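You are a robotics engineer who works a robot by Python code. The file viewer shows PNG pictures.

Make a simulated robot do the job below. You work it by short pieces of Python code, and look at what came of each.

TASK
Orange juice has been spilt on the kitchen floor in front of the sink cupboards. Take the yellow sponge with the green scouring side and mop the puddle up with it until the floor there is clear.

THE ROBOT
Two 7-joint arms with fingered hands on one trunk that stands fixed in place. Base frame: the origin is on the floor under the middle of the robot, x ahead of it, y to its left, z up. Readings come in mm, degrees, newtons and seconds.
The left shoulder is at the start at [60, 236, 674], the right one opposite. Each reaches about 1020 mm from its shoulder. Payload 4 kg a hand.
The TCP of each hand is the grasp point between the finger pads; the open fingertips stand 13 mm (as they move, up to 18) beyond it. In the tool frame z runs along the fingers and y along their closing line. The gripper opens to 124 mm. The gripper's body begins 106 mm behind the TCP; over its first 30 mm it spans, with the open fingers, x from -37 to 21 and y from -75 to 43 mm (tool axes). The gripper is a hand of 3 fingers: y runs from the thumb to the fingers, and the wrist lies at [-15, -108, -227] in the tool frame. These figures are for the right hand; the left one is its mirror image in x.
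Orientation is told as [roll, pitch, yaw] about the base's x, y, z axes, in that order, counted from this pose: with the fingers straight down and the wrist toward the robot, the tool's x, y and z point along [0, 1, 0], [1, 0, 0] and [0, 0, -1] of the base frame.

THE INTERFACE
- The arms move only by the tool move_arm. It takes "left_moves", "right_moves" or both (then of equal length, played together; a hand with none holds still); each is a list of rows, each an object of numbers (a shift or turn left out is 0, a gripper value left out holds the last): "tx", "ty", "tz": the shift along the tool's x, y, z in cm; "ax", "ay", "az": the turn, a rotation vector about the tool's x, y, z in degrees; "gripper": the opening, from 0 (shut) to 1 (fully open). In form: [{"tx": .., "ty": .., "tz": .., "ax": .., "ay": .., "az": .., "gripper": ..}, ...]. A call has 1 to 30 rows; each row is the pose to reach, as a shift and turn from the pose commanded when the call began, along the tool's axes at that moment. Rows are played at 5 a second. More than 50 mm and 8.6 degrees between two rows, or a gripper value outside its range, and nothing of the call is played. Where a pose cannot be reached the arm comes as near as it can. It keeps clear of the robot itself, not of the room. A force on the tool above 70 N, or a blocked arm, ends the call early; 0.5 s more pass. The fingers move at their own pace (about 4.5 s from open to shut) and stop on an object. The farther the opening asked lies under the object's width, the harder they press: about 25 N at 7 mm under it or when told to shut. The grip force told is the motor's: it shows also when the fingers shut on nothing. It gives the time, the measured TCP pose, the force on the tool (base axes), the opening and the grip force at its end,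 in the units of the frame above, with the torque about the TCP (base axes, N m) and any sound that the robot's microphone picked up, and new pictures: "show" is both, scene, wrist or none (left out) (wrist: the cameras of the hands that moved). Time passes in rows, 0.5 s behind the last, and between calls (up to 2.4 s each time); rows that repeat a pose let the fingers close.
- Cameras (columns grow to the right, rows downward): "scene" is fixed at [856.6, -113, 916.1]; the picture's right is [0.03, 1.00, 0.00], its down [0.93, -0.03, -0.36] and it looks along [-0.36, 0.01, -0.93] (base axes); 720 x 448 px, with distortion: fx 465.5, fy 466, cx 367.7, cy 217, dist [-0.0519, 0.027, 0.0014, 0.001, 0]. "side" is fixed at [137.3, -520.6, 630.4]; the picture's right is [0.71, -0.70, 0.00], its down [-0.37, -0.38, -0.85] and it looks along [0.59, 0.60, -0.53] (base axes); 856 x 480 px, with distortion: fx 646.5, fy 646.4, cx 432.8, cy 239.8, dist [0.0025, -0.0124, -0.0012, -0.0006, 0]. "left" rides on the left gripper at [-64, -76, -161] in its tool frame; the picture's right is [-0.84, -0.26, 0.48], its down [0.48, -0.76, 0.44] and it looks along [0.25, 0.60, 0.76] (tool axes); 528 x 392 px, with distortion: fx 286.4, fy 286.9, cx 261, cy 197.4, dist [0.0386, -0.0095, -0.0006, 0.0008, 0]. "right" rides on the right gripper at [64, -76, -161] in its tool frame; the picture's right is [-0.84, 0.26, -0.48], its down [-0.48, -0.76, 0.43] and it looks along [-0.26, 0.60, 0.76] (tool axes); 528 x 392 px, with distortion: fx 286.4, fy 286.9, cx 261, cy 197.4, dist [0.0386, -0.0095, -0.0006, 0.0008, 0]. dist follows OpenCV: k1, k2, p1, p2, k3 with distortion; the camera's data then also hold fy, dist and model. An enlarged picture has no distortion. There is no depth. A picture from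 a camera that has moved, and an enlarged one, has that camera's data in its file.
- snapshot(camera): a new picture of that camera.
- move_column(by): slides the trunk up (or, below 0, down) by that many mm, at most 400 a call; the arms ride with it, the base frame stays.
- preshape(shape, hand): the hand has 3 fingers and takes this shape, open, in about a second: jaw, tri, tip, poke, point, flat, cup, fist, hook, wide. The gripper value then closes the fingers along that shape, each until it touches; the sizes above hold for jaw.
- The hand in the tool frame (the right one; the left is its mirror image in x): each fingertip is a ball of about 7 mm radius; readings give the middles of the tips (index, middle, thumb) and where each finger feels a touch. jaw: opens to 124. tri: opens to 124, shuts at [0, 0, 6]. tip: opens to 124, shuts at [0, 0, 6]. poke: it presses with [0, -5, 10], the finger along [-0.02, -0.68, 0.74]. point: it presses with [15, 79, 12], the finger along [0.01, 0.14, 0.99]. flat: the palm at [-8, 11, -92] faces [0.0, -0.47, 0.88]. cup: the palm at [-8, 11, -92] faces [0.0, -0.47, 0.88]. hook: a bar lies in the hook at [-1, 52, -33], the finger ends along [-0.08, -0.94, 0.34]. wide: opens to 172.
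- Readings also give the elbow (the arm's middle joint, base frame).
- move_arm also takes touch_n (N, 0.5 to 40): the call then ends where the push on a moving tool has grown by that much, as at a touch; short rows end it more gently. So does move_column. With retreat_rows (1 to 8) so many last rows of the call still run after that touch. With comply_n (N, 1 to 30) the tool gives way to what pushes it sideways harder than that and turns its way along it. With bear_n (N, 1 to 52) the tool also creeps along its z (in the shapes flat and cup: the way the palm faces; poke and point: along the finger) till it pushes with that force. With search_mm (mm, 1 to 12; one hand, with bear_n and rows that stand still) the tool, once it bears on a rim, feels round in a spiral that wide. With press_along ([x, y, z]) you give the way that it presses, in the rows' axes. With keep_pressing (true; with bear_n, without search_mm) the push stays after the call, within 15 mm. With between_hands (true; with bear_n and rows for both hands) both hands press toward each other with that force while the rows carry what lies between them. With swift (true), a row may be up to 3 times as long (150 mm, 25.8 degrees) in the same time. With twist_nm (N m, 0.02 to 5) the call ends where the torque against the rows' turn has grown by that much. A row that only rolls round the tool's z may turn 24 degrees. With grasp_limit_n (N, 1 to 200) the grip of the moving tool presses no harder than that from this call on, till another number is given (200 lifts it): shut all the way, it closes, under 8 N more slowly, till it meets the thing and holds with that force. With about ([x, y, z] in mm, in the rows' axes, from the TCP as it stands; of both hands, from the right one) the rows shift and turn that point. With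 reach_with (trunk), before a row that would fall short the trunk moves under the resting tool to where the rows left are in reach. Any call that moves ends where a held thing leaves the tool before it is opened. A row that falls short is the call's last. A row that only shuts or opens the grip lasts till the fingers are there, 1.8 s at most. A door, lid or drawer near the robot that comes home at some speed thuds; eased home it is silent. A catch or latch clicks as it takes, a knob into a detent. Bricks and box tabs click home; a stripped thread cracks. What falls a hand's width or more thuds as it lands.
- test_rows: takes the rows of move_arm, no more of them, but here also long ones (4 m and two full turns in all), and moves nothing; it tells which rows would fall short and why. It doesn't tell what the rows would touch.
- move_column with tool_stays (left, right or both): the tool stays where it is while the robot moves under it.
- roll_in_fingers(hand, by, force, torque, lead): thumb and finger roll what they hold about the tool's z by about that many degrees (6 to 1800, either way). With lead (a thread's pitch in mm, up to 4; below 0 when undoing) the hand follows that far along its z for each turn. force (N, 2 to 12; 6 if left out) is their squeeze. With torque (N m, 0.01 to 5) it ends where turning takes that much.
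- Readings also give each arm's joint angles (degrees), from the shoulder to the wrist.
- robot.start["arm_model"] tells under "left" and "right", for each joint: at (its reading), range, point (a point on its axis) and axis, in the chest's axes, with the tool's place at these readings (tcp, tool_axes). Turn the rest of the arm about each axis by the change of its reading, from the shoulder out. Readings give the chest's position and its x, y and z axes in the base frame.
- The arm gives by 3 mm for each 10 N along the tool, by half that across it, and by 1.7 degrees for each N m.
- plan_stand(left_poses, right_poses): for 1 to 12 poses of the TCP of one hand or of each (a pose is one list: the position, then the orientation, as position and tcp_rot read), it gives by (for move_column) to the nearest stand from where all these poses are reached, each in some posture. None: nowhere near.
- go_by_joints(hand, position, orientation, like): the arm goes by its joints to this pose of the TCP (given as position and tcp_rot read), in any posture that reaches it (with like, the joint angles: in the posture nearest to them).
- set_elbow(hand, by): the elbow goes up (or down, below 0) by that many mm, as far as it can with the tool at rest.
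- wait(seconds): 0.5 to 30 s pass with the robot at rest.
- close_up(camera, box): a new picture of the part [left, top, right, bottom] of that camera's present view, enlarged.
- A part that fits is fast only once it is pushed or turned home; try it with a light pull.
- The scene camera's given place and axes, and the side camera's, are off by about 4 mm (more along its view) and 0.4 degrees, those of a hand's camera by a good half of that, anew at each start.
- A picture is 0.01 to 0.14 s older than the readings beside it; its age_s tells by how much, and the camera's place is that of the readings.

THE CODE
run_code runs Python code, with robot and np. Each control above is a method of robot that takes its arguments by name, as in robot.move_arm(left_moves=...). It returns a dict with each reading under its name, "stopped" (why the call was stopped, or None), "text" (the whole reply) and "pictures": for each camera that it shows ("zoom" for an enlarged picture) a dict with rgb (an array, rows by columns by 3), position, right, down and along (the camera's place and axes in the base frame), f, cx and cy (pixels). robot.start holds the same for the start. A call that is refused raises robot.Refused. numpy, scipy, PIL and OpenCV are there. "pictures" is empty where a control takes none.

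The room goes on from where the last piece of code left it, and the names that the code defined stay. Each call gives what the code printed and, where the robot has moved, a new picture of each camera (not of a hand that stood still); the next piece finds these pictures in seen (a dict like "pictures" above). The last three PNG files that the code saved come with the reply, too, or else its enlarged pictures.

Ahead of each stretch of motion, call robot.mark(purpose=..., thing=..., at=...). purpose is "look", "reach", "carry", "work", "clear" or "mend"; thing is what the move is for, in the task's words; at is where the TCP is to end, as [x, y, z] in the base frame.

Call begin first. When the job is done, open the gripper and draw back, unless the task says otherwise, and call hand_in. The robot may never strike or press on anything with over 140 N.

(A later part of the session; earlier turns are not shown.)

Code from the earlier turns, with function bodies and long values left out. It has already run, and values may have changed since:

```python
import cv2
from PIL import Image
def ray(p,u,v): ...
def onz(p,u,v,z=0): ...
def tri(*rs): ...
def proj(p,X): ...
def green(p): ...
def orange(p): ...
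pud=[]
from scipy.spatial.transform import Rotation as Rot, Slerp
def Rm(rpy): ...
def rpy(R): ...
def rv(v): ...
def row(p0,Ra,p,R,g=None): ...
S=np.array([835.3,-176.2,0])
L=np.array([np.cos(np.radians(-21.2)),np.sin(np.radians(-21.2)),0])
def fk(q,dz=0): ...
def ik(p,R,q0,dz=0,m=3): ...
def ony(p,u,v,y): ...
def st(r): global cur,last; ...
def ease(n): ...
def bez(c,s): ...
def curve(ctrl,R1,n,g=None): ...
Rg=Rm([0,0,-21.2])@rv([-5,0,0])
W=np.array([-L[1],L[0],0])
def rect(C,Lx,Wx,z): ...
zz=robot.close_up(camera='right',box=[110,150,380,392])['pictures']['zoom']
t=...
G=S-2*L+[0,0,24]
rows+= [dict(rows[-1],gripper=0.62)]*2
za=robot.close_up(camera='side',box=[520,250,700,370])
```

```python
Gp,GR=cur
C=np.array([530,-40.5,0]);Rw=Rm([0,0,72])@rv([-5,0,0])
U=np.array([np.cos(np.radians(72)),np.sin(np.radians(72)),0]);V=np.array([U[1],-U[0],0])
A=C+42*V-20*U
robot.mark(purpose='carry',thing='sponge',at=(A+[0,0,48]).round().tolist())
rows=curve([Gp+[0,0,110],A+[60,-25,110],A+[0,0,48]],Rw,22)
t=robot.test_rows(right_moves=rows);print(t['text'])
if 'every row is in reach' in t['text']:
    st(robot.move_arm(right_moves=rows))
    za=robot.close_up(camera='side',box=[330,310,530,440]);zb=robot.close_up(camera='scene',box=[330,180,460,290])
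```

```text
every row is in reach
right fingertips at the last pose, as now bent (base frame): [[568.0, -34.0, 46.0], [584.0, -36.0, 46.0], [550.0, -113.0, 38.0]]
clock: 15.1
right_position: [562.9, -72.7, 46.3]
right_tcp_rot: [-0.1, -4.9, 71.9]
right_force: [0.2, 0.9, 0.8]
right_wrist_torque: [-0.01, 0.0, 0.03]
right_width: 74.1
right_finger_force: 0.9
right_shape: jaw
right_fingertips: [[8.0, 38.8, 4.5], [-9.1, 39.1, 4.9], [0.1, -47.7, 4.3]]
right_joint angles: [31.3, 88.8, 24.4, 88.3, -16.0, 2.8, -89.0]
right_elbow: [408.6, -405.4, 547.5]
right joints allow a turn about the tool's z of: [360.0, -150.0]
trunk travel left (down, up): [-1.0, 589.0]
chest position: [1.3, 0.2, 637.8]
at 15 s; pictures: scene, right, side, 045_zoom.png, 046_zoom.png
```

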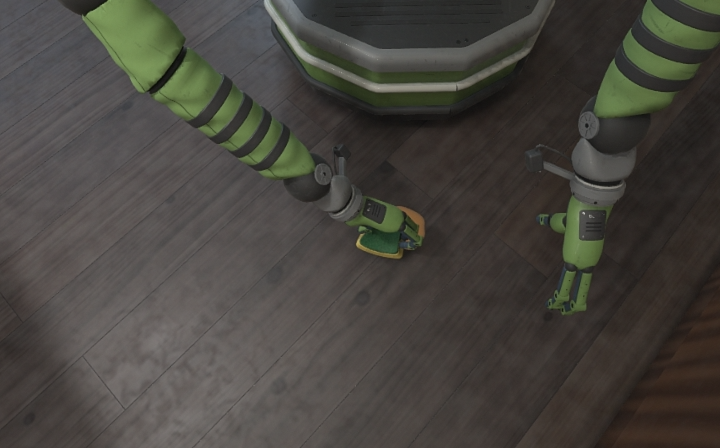

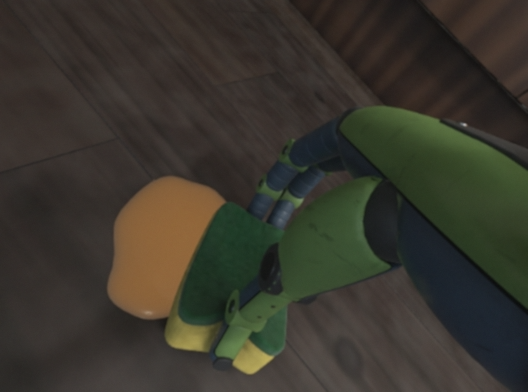

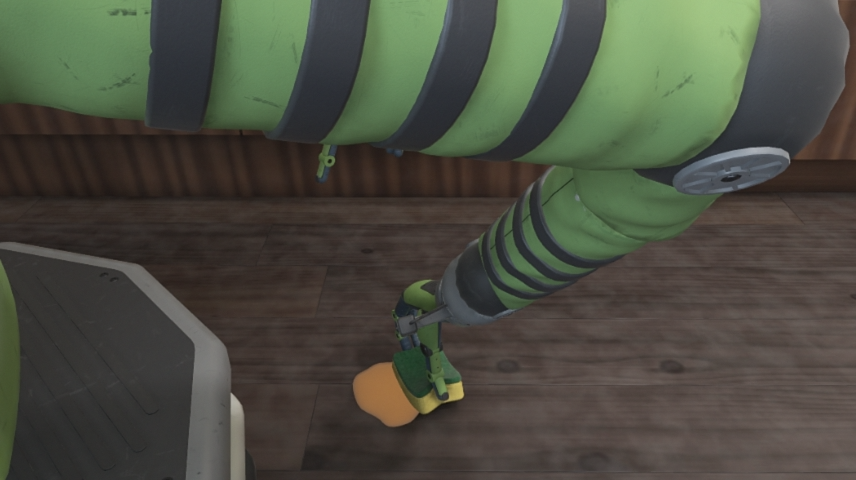

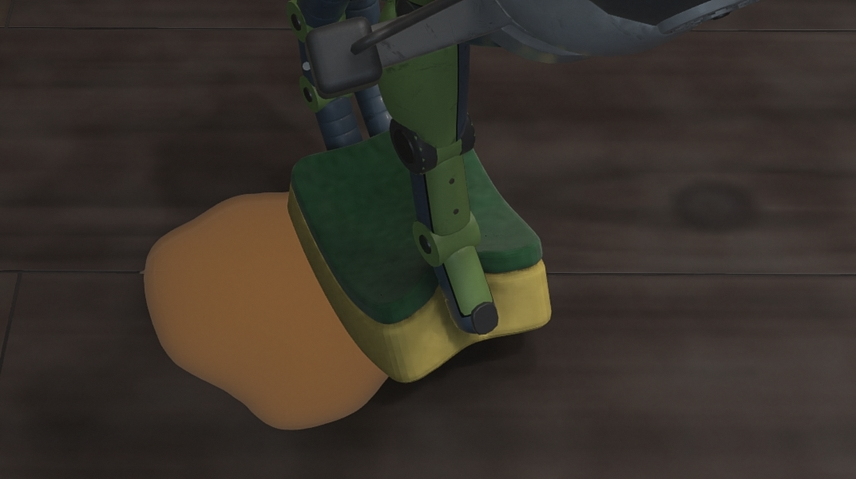

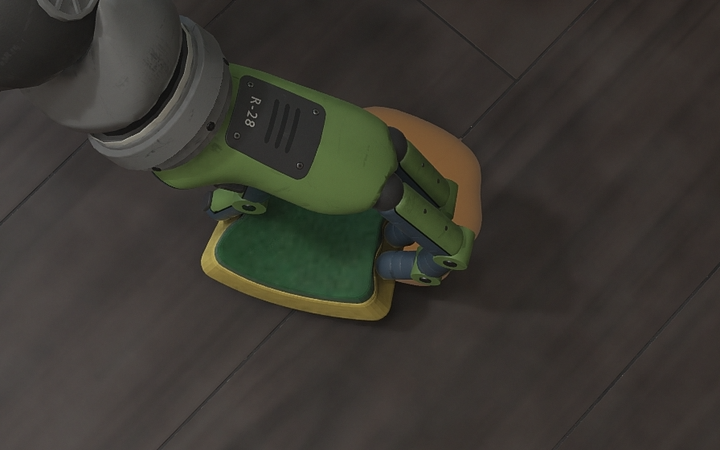

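```python
from scipy.interpolate import CubicSpline
H=23.0
E=C+36*V+22*U+[0,0,H]
robot.mark(purpose='work',thing='puddle of orange juice',at=E.round().tolist())
pa,Ra=cur
A1=A+[0,0,H]
rows=[row(pa,Ra,pa+(A1-pa)*s,Rw,0.56) for s in ease(5)]
rows+=[row(pa,Ra,bez([A1,C+42*V+5*U+[0,0,H],E],s),Rw) for s in ease(7)]
st(robot.move_arm(right_moves=rows))
za=robot.close_up(camera='side',box=[320,310,520,440]);zb=robot.close_up(camera='scene',box=[330,180,460,290])
```

```text
clock: 17.8
right_position: [571.2, -33.0, 25.3]
right_tcp_rot: [0.1, -4.5, 71.8]
right_force: [-0.2, -5.9, 5.0]
right_wrist_torque: [-0.19, 0.05, 0.04]
right_width: 64.9
right_finger_force: 0.4
right_shape: jaw
right_fingertips: [[7.9, 33.9, 5.5], [-9.5, 35.0, 5.4], [-0.4, -46.1, 5.6]]
right_joint angles: [26.5, 93.5, 23.9, 82.4, -15.5, 2.4, -87.1]
right_elbow: [422.4, -366.0, 526.2]
right joints allow a turn about the tool's z of: [360.0, -140.0]
trunk travel left (down, up): [-1.0, 589.0]
chest position: [1.2, 0.3, 637.8]
at 18 s; pictures: scene, right, side, 049_zoom.png, 050_zoom.png
```

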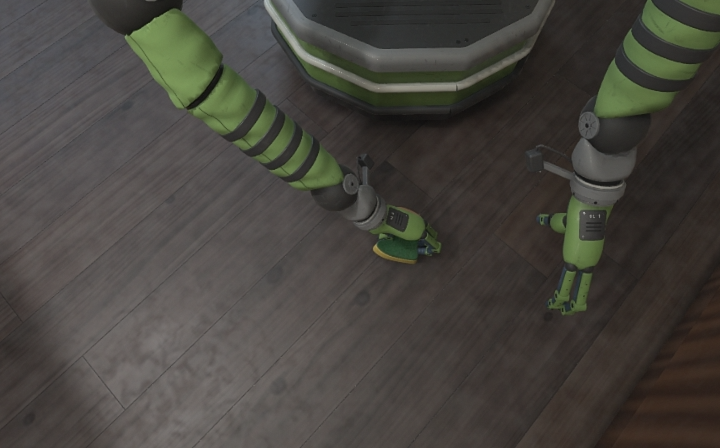

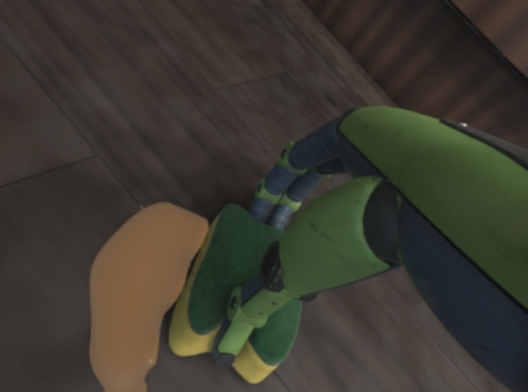

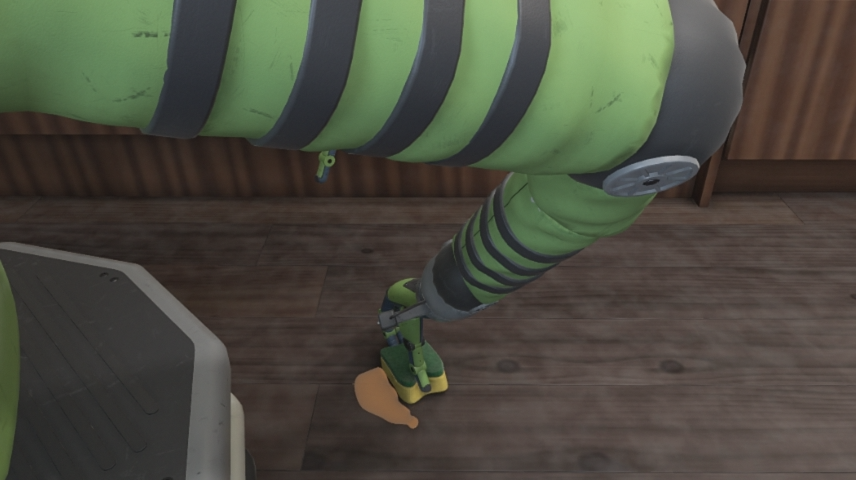

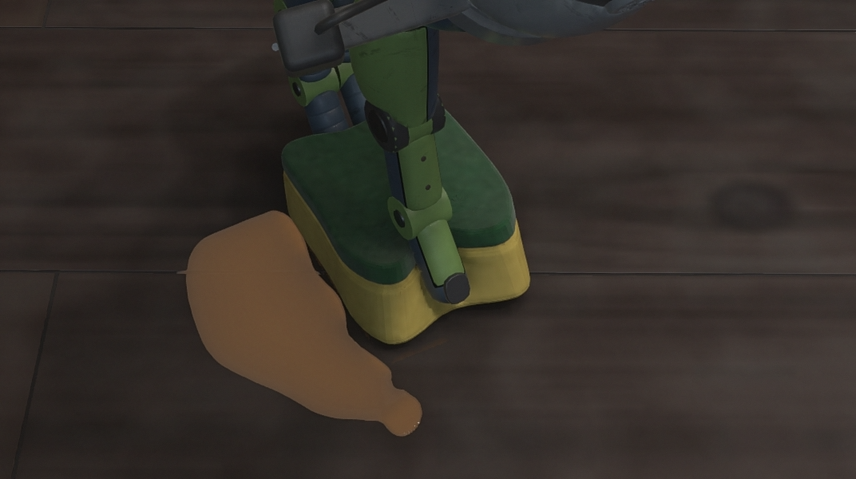

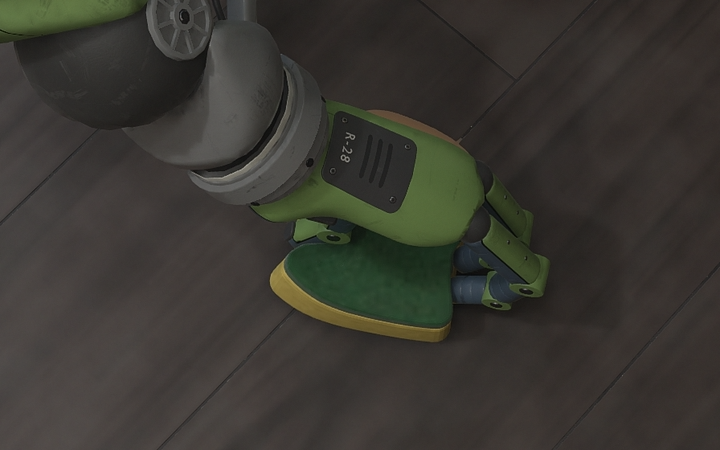

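```python
def topview(p,name=None,half=130,res=3):
    g=(np.arange(2*half*res)/res-half)
    uu,vv=np.meshgrid(g,g)
    X=C+uu[...,None]*U+vv[...,None]*V
    px=proj(p,X.reshape(-1,3)).reshape(*uu.shape,2).astype(np.float32)
    im=cv2.remap(np.ascontiguousarray(p['rgb']),px[...,0],px[...,1],cv2.INTER_LINEAR)
    im=np.clip(im*1.6,0,255).astype(np.uint8)
    for a in range(-100,101,50):
        for b in range(-100,101,50):
            cv2.drawMarker(im,((a+half)*res,(b+half)*res),(0,255,255),cv2.MARKER_CROSS,6 if a or b else 14,1)
    if name:Image.fromarray(im).save(name)
    return im
Image.fromarray(np.hstack([topview(za['pictures']['zoom']),topview(seen['right'])])).save('top.png')
print([( (q-C[:2])@np.array([U[:2],V[:2]]).T).min(0) for q in pud],[( (q-C[:2])@np.array([U[:2],V[:2]]).T).max(0) for q in pud])
```

```text
[array([-55.9, -41.9]), array([-54.1, -42.3])] [array([53.6, 42.6]), array([55.2, 40.6])]
at 18 s; pictures: top.png
```

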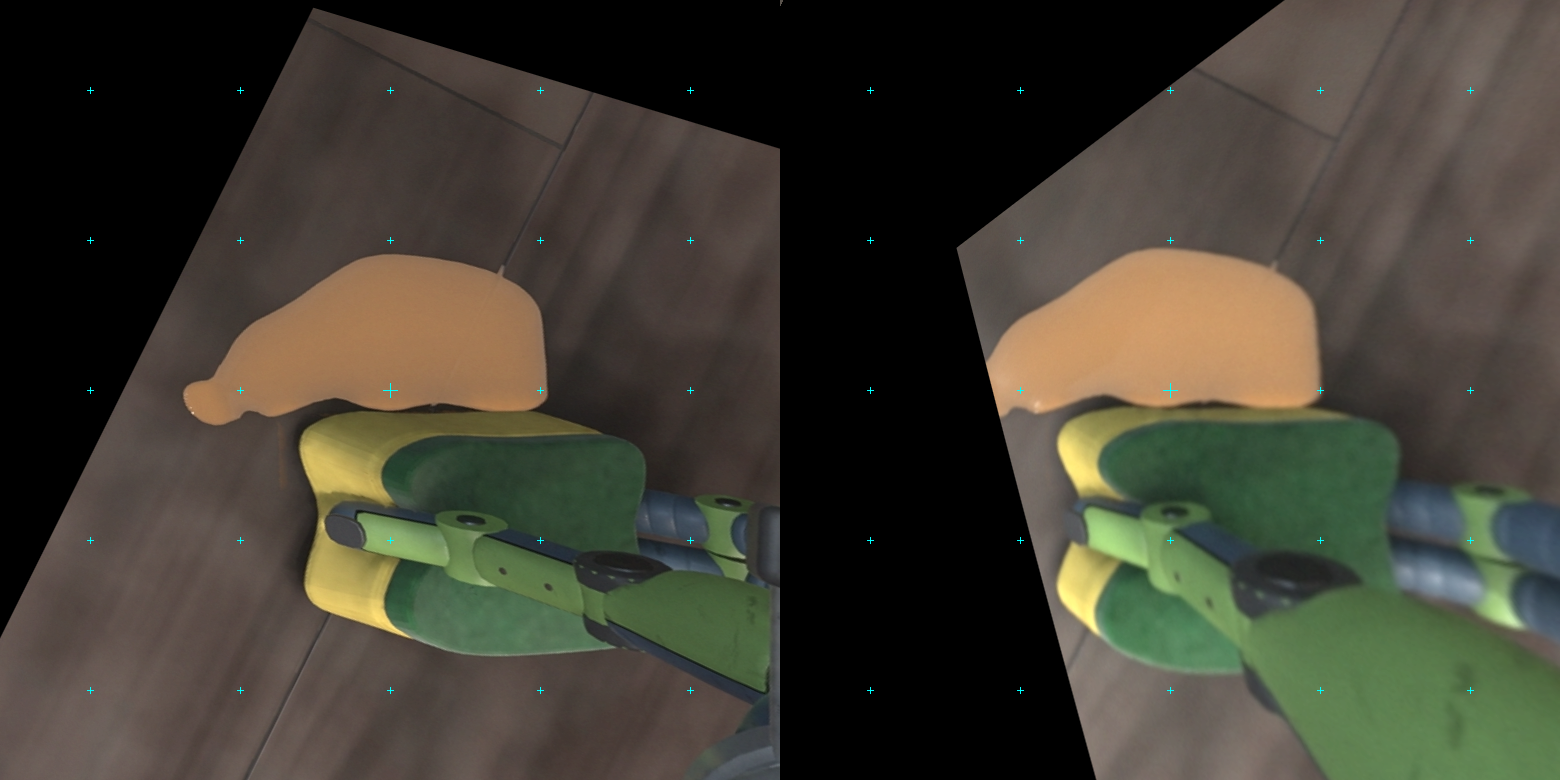

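```python
cmd=np.array([22,36,H])
def uvz(a): return C+a[0]*U+a[1]*V+[0,0,a[2]]
def wipe_rows(pts,n):
    P=np.array([cmd]+[list(p) if len(p)==3 else [*p,cmd[2]] for p in pts],float)
    d=np.r_[0,np.cumsum(np.linalg.norm(np.diff(P,axis=0),axis=1))]
    from scipy.interpolate import PchipInterpolator
    cs=PchipInterpolator(d,P)
    print('length',d[-1],'speed',d[-1]/n*5)
    return [row(uvz(cmd),Rw,uvz(cs(s)),Rw) for s in np.arange(1,n+1)/n*d[-1]],P[-1]
def look():
    global za,zb
    za=robot.close_up(camera='side',box=[290,315,500,470]);zb=robot.close_up(camera='scene',box=[330,165,470,285])
    Image.fromarray(za['pictures']['zoom']['rgb']).save('a.png')
    Image.fromarray(np.hstack([topview(za['pictures']['zoom']),topview(zb['pictures']['zoom'])])).save('top.png')
rows,end=wipe_rows([(48,33),(64,10),(52,-15),(15,-20)],23)
robot.mark(purpose='work',thing='puddle of orange juice',at=uvz(end).round().tolist())
st(robot.move_arm(right_moves=rows));cmd=end
look()
```

```text
length 119.25751476176164 speed 25.92554668733949
clock: 22.8
right_position: [517.3, -16.8, 26.2]
right_tcp_rot: [0.0, -5.4, 72.0]
right_force: [0.9, 4.7, 6.2]
right_wrist_torque: [0.18, -0.14, 0.1]
right_width: 61.5
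right_finger_force: 0.5
right_shape: jaw
right_fingertips: [[7.9, 33.9, 5.5], [-7.7, 38.6, 4.8], [0.1, -40.8, 6.0]]
right_joint angles: [27.5, 92.9, 22.2, 91.9, -17.6, -6.4, -85.7]
right_elbow: [415.9, -376.6, 529.5]
right joints allow a turn about the tool's z of: [360.0, -170.0]
trunk travel left (down, up): [-1.0, 589.0]
chest position: [1.1, 0.3, 637.8]
at 23 s; pictures: scene, right, side, a.png, top.png
```

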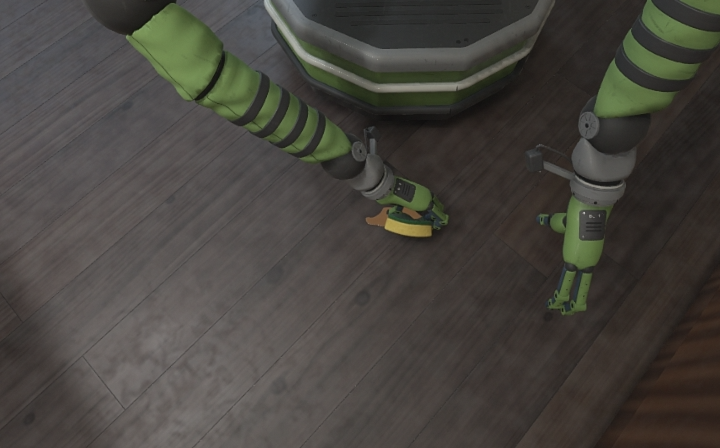

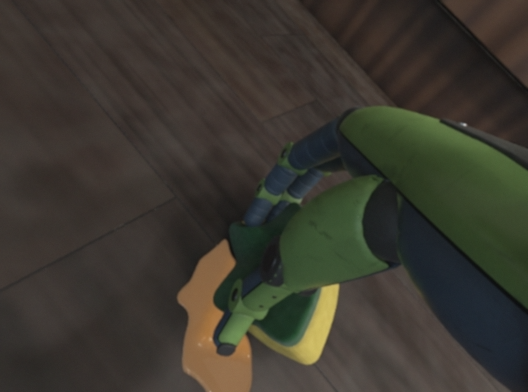

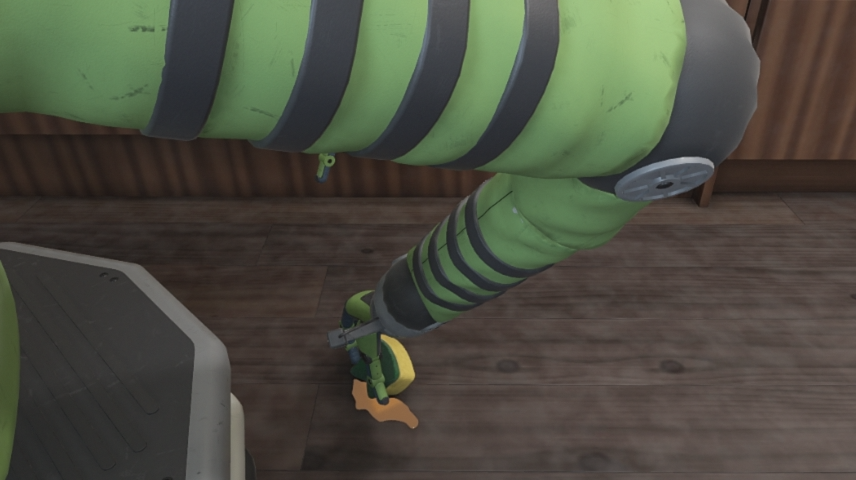

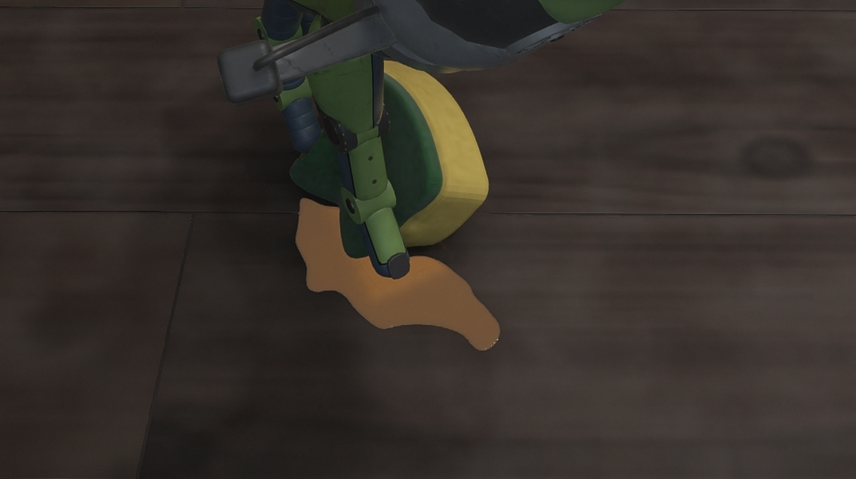

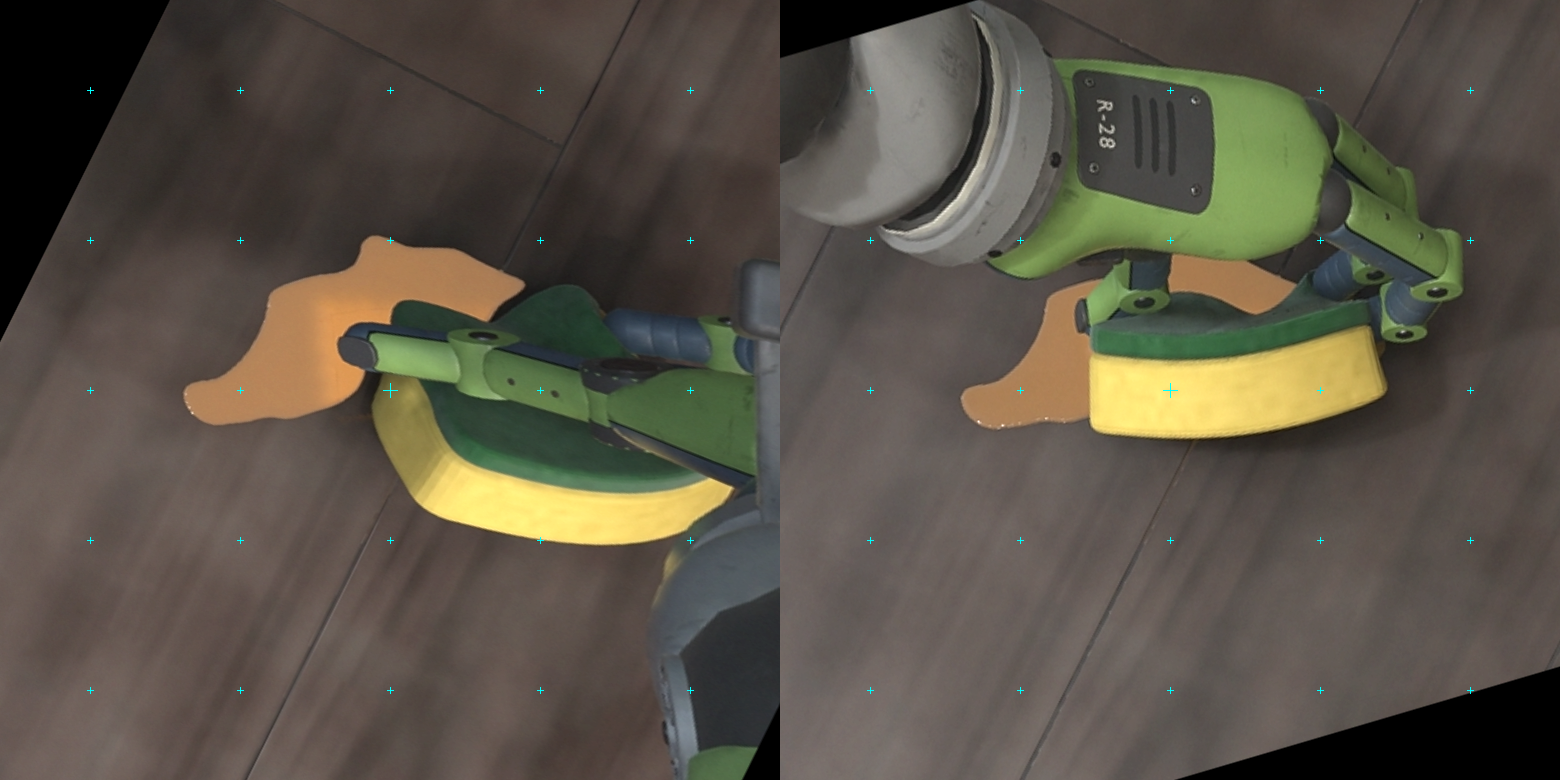

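```python
z1=robot.close_up(camera='right',box=[170,180,360,392])
z2=robot.close_up(camera='scene',box=[365,190,465,250])
z3=robot.close_up(camera='side',box=[325,320,445,420])
```

```text
at 23 s; pictures: 056_zoom.png, 057_zoom.png, 058_zoom.png
```

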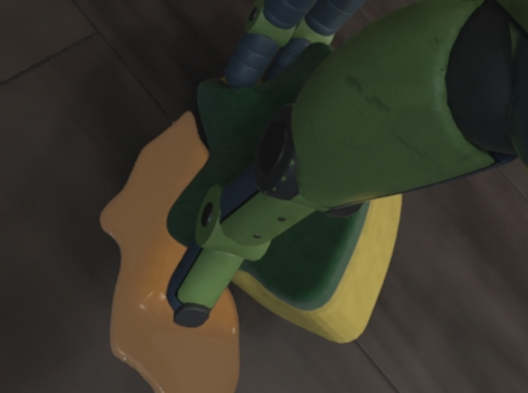

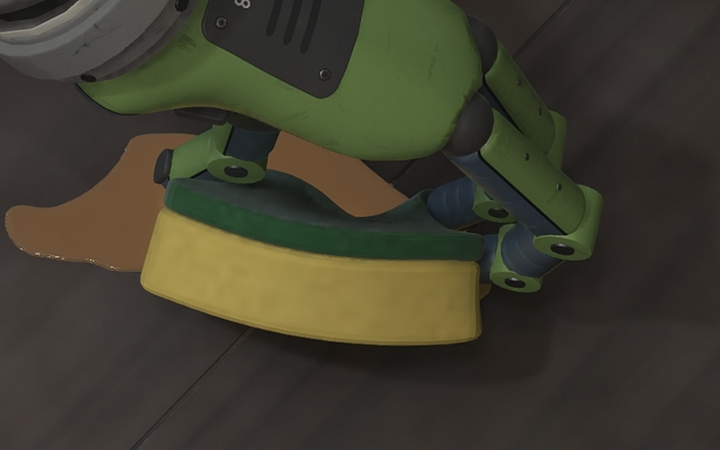

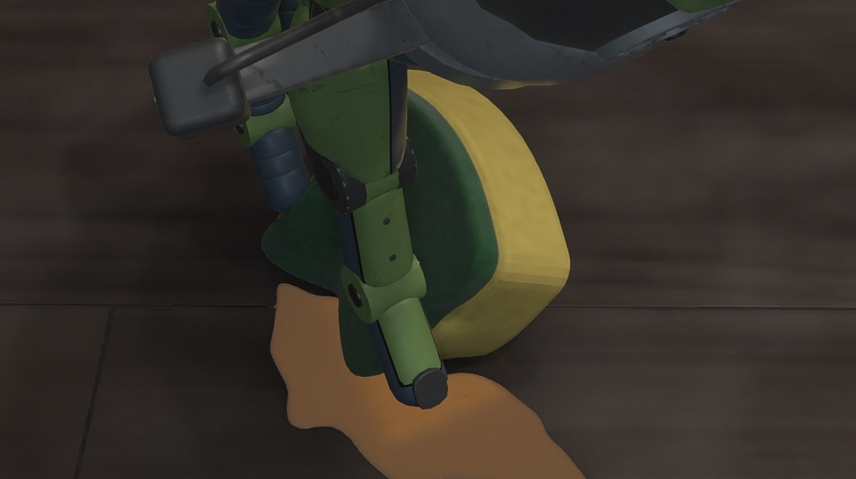

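```python
rows,end=wipe_rows([(20,-6,24),(25,10,24.5)],7)
robot.mark(purpose='mend',thing='sponge',at=uvz(end).round().tolist())
st(robot.move_arm(right_moves=rows));cmd=end
z1=robot.close_up(camera='right',box=[140,180,360,392])
z2=robot.close_up(camera='scene',box=[355,190,475,270])
z3=robot.close_up(camera='side',box=[325,320,465,435])
```

```text
length 31.67017425699976 speed 22.621553040714115
clock: 24.6
right_position: [546.4, -17.7, 27.4]
right_tcp_rot: [0.2, -5.1, 71.8]
right_force: [-1.0, 2.5, 5.2]
right_wrist_torque: [0.1, 0.0, -0.08]
right_width: 62.2
right_finger_force: 0.4
right_shape: jaw
right_fingertips: [[7.9, 34.8, 5.7], [-8.7, 38.3, 5.3], [1.5, -42.4, 6.4]]
right_joint angles: [26.3, 93.3, 23.3, 86.7, -17.3, -1.9, -84.8]
right_elbow: [422.0, -366.7, 528.6]
right joints allow a turn about the tool's z of: [360.0, -160.0]
trunk travel left (down, up): [-1.0, 589.0]
chest position: [1.1, 0.3, 637.8]
at 25 s; pictures: scene, right, side, 060_zoom.png, 061_zoom.png, 062_zoom.png
```

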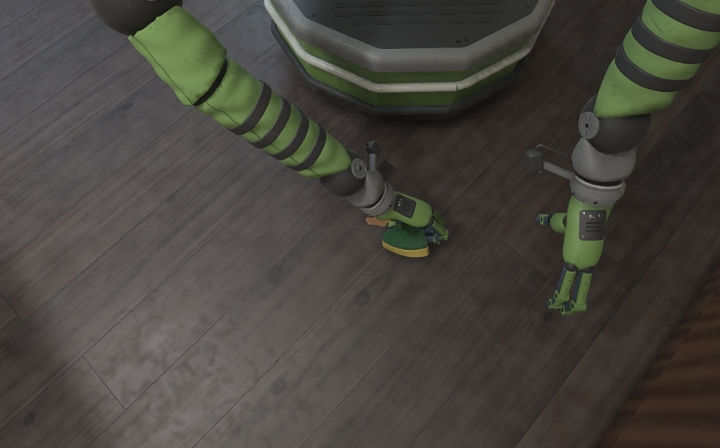

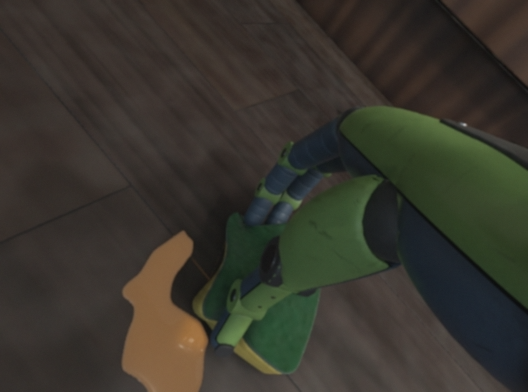

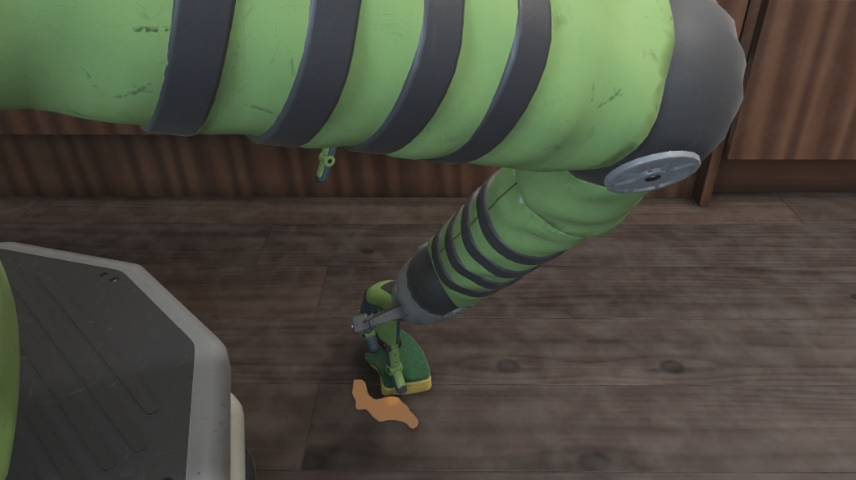

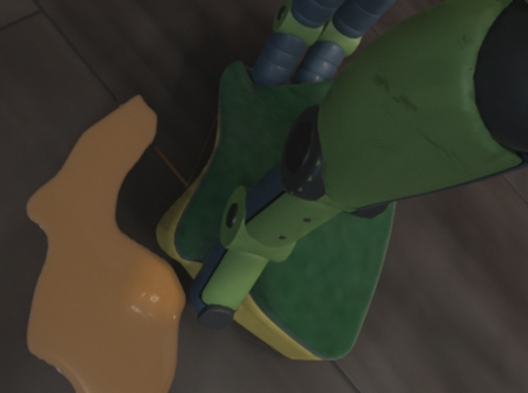

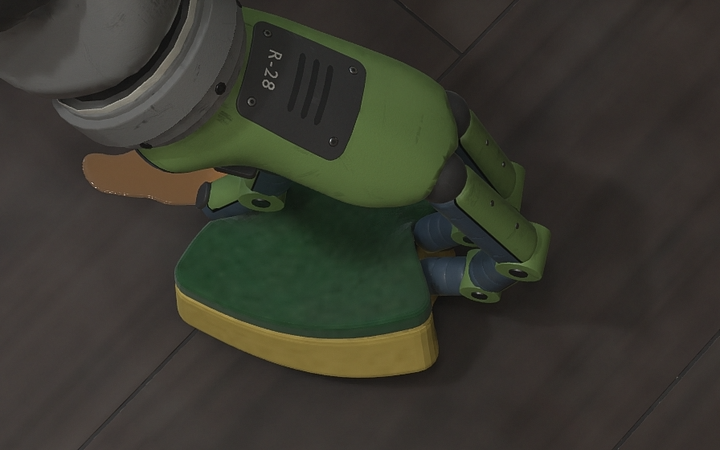

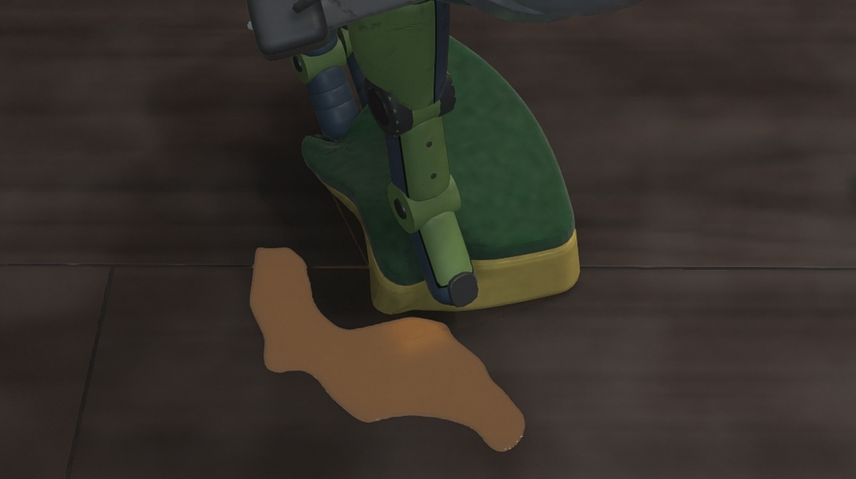

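```python
robot.mark(purpose='mend',thing='sponge',at=uvz(cmd).round().tolist())
st(robot.move_arm(right_moves=[{'gripper':0.97}]))
z1=robot.close_up(camera='right',box=[140,180,360,392])
z2=robot.close_up(camera='scene',box=[355,190,475,270])
z3=robot.close_up(camera='side',box=[325,320,465,435])
```

```text
clock: 26.2
right_position: [546.0, -17.9, 27.4]
right_tcp_rot: [0.3, -5.0, 71.7]
right_force: [-0.6, -0.3, 0.1]
right_mean force: [0.55, 0.92, 1.62]
right_wrist_torque: [0.02, 0.0, 0.03]
right_width: 114.2
right_finger_force: 0.1
right_shape: jaw
right_fingertips: [[8.2, 67.9, 5.3], [-9.7, 68.2, 4.6], [0.6, -67.7, 2.0]]
right_joint angles: [26.3, 93.3, 23.3, 86.8, -17.3, -1.9, -84.7]
right_elbow: [422.0, -366.7, 528.6]
right joints allow a turn about the tool's z of: [360.0, -160.0]
trunk travel left (down, up): [-2.0, 588.0]
chest position: [1.3, 0.2, 637.8]
at 28 s; pictures: scene, right, side, 065_zoom.png, 066_zoom.png, 067_zoom.png
```

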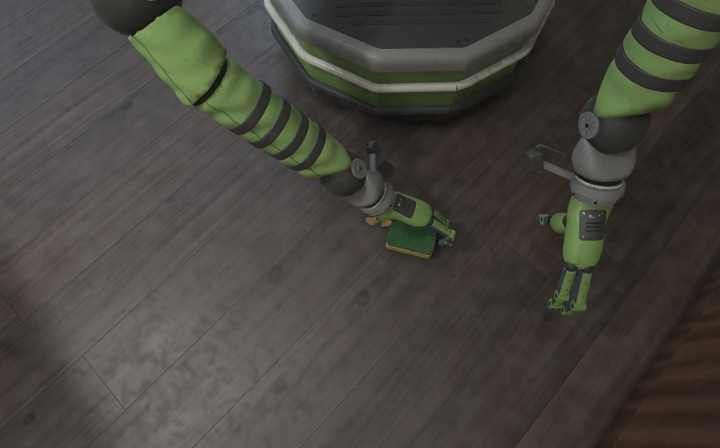

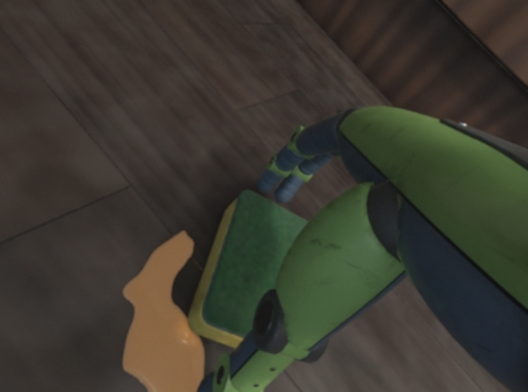

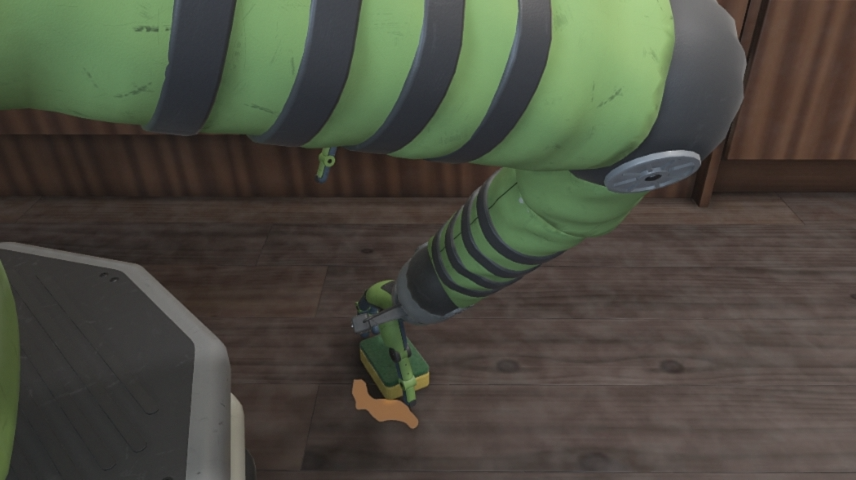

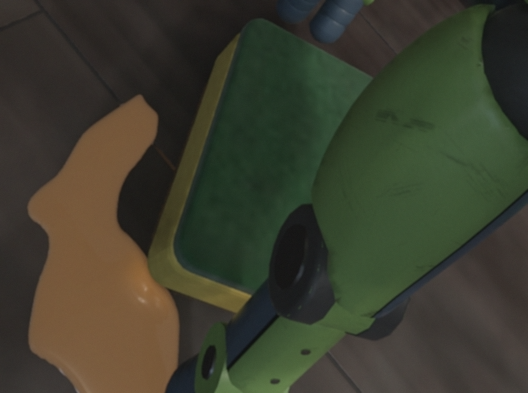

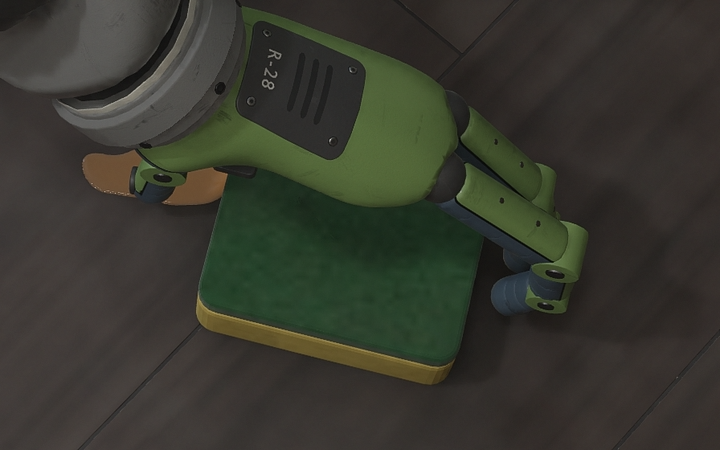

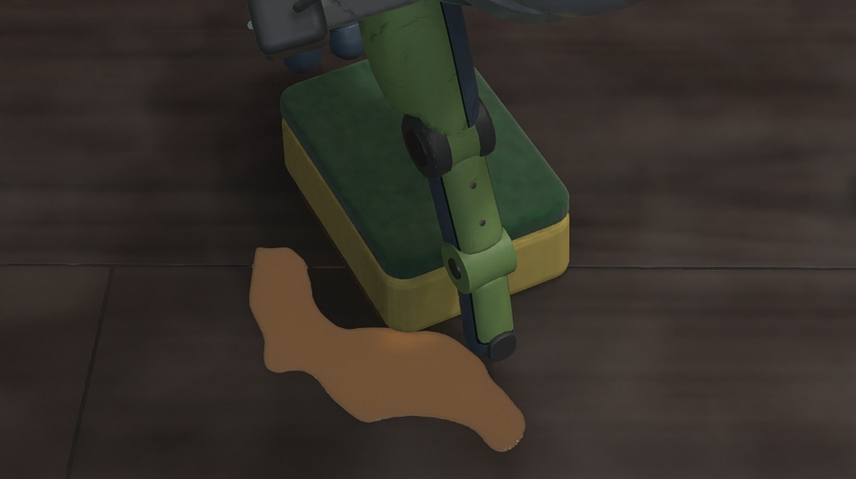

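```python
UV=np.array([U,V])
pts=[]
for z in (z1,z2,z3):
    p=z['pictures']['zoom']
p=z2['pictures']['zoom']
e=[(onz(p,u,v,30)-C)@UV.T for u,v in ((212,309),(430,363),(200,285),(228,180),(457,350),(482,245))]
print(np.array(e))
p=z3['pictures']['zoom']
print(np.array([(onz(p,u,v,30)-C)@UV.T for u,v in ((284,108),(385,252),(420,258),(560,207),(563,183),(480,72),(292,87),(360,62))]))
print('tcp',(cur[0]-C)@UV.T)
h=cv2.cvtColor(np.ascontiguousarray(p['rgb']),cv2.COLOR_RGB2HSV)
Image.fromarray(np.hstack([topview(z3['pictures']['zoom']),topview(z1['pictures']['zoom'])])).save('top.png')
```

```text
[[ -6.2  54.9]
 [ 72.6  52.4]
 [-12.7  47.5]
 [-13.7   6.3]
 [ 80.6  45.1]
 [ 80.    4.5]]
[[ 71.3 -14.1]
 [ -4.9  -9.9]
 [-12.1  -1.2]
 [-11.3  47.5]
 [ -1.9  53.1]
 [ 58.8  51.6]
 [ 79.9  -8. ]
 [ 81.6  17.3]]
tcp [26.4  8.2]
at 28 s; pictures: top.png
```

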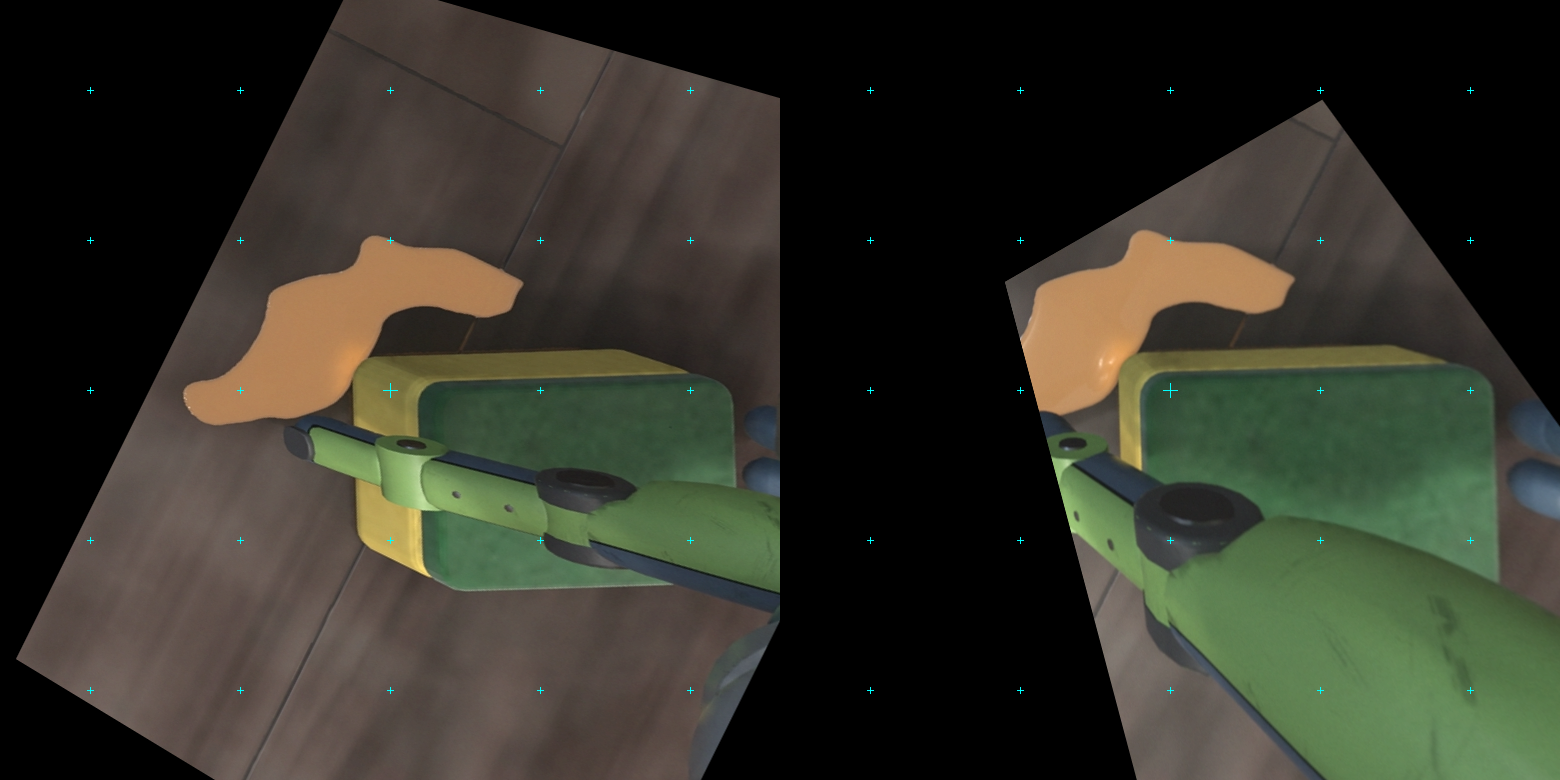

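```python
G2=uvz([32.5,20.5,22]);R2=Rm([0,0,74])@rv([-3.5,0,0])
robot.mark(purpose='mend',thing='sponge',at=G2.round().tolist())
rows=curve([G2],R2,4)
rows+=[dict(rows[-1],gripper=0.60)]
st(robot.move_arm(right_moves=rows))
z3=robot.close_up(camera='side',box=[325,320,465,435])
Rw=Rm([0,0,90])@rv([-3.5,0,0])
B=uvz([14,-32,38])
robot.mark(purpose='carry',thing='sponge',at=B.round().tolist())
if 55<last['right_width']<80:
    rows=curve([G2+[0,0,28],B+[0,0,12],B],Rw,9)
    st(robot.move_arm(right_moves=rows))
    z2=robot.close_up(camera='scene',box=[345,170,475,260])
    z3=robot.close_up(camera='side',box=[305,320,445,435])
```

```text
clock: 31.8
right_position: [559.8, -18.8, 23.5]
right_tcp_rot: [-0.1, -3.2, 74.1]
right_force: [-1.0, -1.8, 4.1]
right_wrist_torque: [-0.11, 0.09, -0.02]
right_width: 62.0
right_finger_force: 6.6
right_shape: jaw
right_fingertips: [[7.0, 32.5, 3.6], [-9.3, 37.2, 3.7], [-1.6, -38.1, 6.7]]
right_joint angles: [23.6, 93.8, 22.2, 82.7, -17.3, 1.8, -84.3]
right_elbow: [428.8, -349.8, 530.5]
right joints allow a turn about the tool's z of: [360.0, -140.0]
trunk travel left (down, up): [-2.0, 588.0]
chest position: [1.1, 0.3, 637.8]
clock: 34.2
right_position: [505.2, -16.0, 35.2]
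right_tcp_rot: [-0.4, -3.9, 90.1]
right_force: [0.9, -0.8, 0.9]
right_wrist_torque: [-0.01, -0.01, 0.04]
right_width: 66.0
right_finger_force: 0.7
right_shape: jaw
right_fingertips: [[8.5, 37.3, 5.1], [-8.9, 36.6, 5.2], [0.3, -45.2, 5.3]]
right_joint angles: [24.8, 91.8, 22.5, 88.9, -23.8, 8.4, -90.4]
right_elbow: [430.3, -359.3, 540.7]
right joints allow a turn about the tool's z of: [360.0, -150.0]
trunk travel left (down, up): [-2.0, 588.0]
chest position: [1.2, 0.3, 637.8]
at 34 s; pictures: scene, right, side, 070_zoom.png, 072_zoom.png, 073_zoom.png
```

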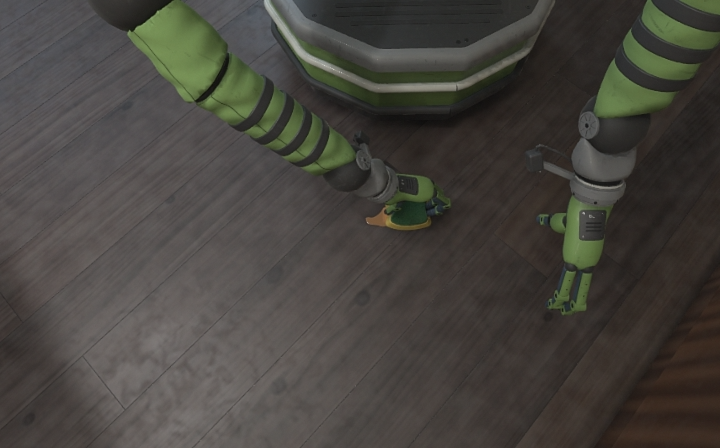

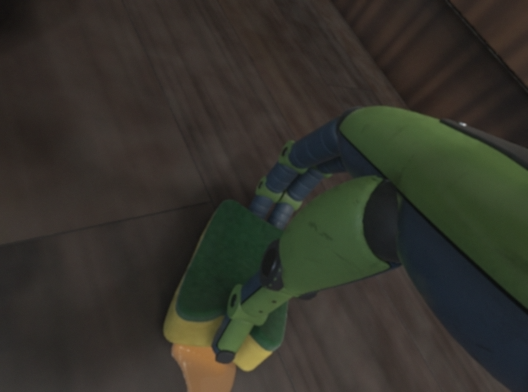

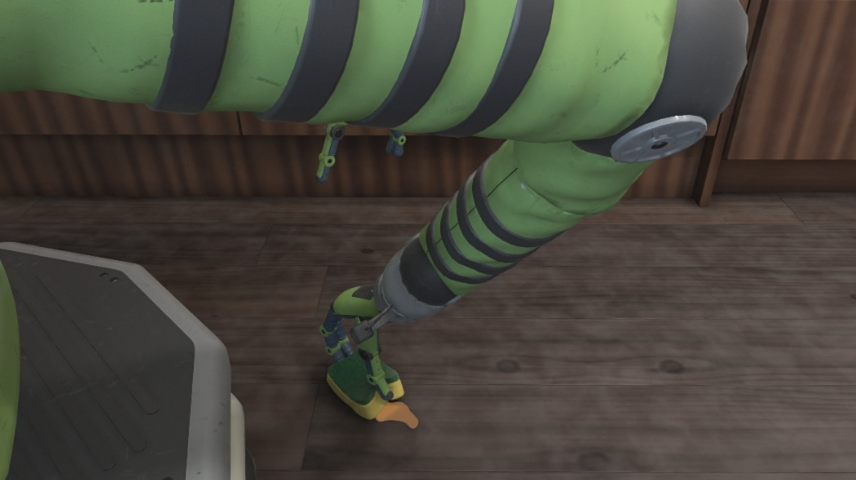

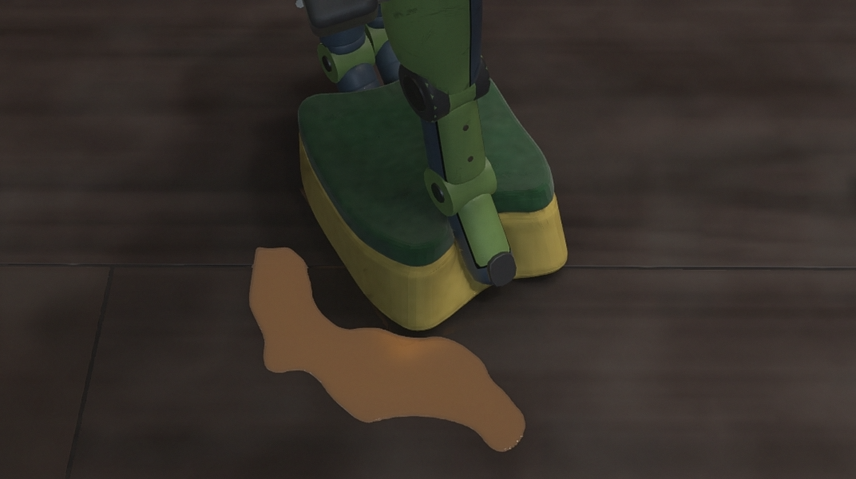

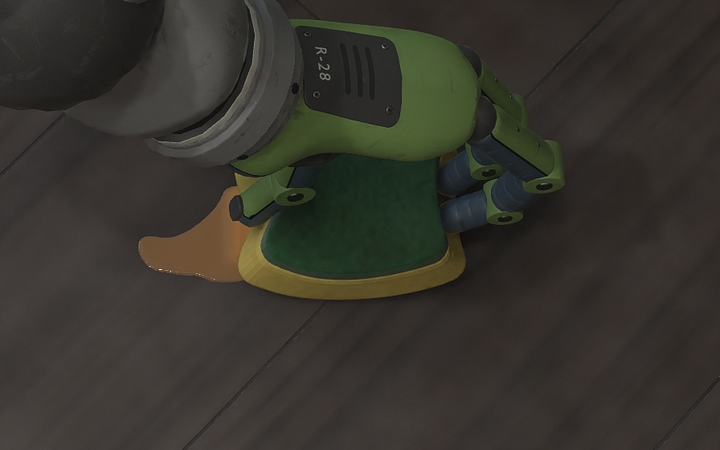

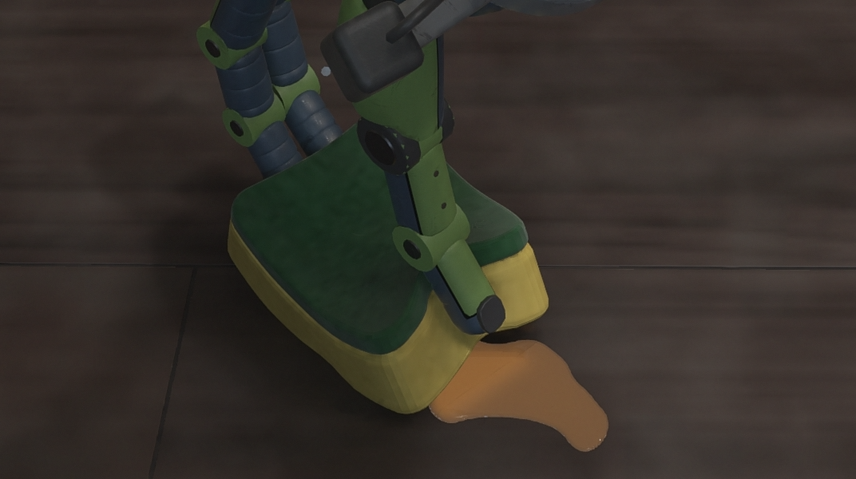

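```python
pa,Ra=cur
D=np.array([506,-17,24.5]);E=np.array([509,-92,24.5])
robot.mark(purpose='work',thing='puddle of orange juice',at=E.tolist())
rows=[row(pa,Ra,pa+(D-pa)*s,Ra) for s in ease(5)]
rows+=[row(pa,Ra,D+(E-D)*s,Ra) for s in (0.5*ease(25)+0.5*np.arange(1,26)/25)]
st(robot.move_arm(right_moves=rows))
look()
```

```text
clock: 40.5
right_position: [507.7, -90.1, 26.8]
right_tcp_rot: [-0.3, -4.0, 90.2]
right_force: [0.0, 3.0, 1.7]
right_wrist_torque: [0.02, 0.01, -0.01]
right_width: 67.0
right_finger_force: 0.4
right_shape: jaw
right_fingertips: [[8.0, 38.2, 5.7], [-8.9, 38.7, 5.7], [0.3, -45.2, 5.3]]
right_joint angles: [34.4, 90.4, 24.1, 88.3, -27.0, 14.3, -95.5]
right_elbow: [398.0, -421.6, 527.4]
right joints allow a turn about the tool's z of: [360.0, -150.0]
trunk travel left (down, up): [-2.0, 588.0]
chest position: [1.2, 0.2, 637.8]
at 41 s; pictures: scene, right, side, a.png, top.png
```

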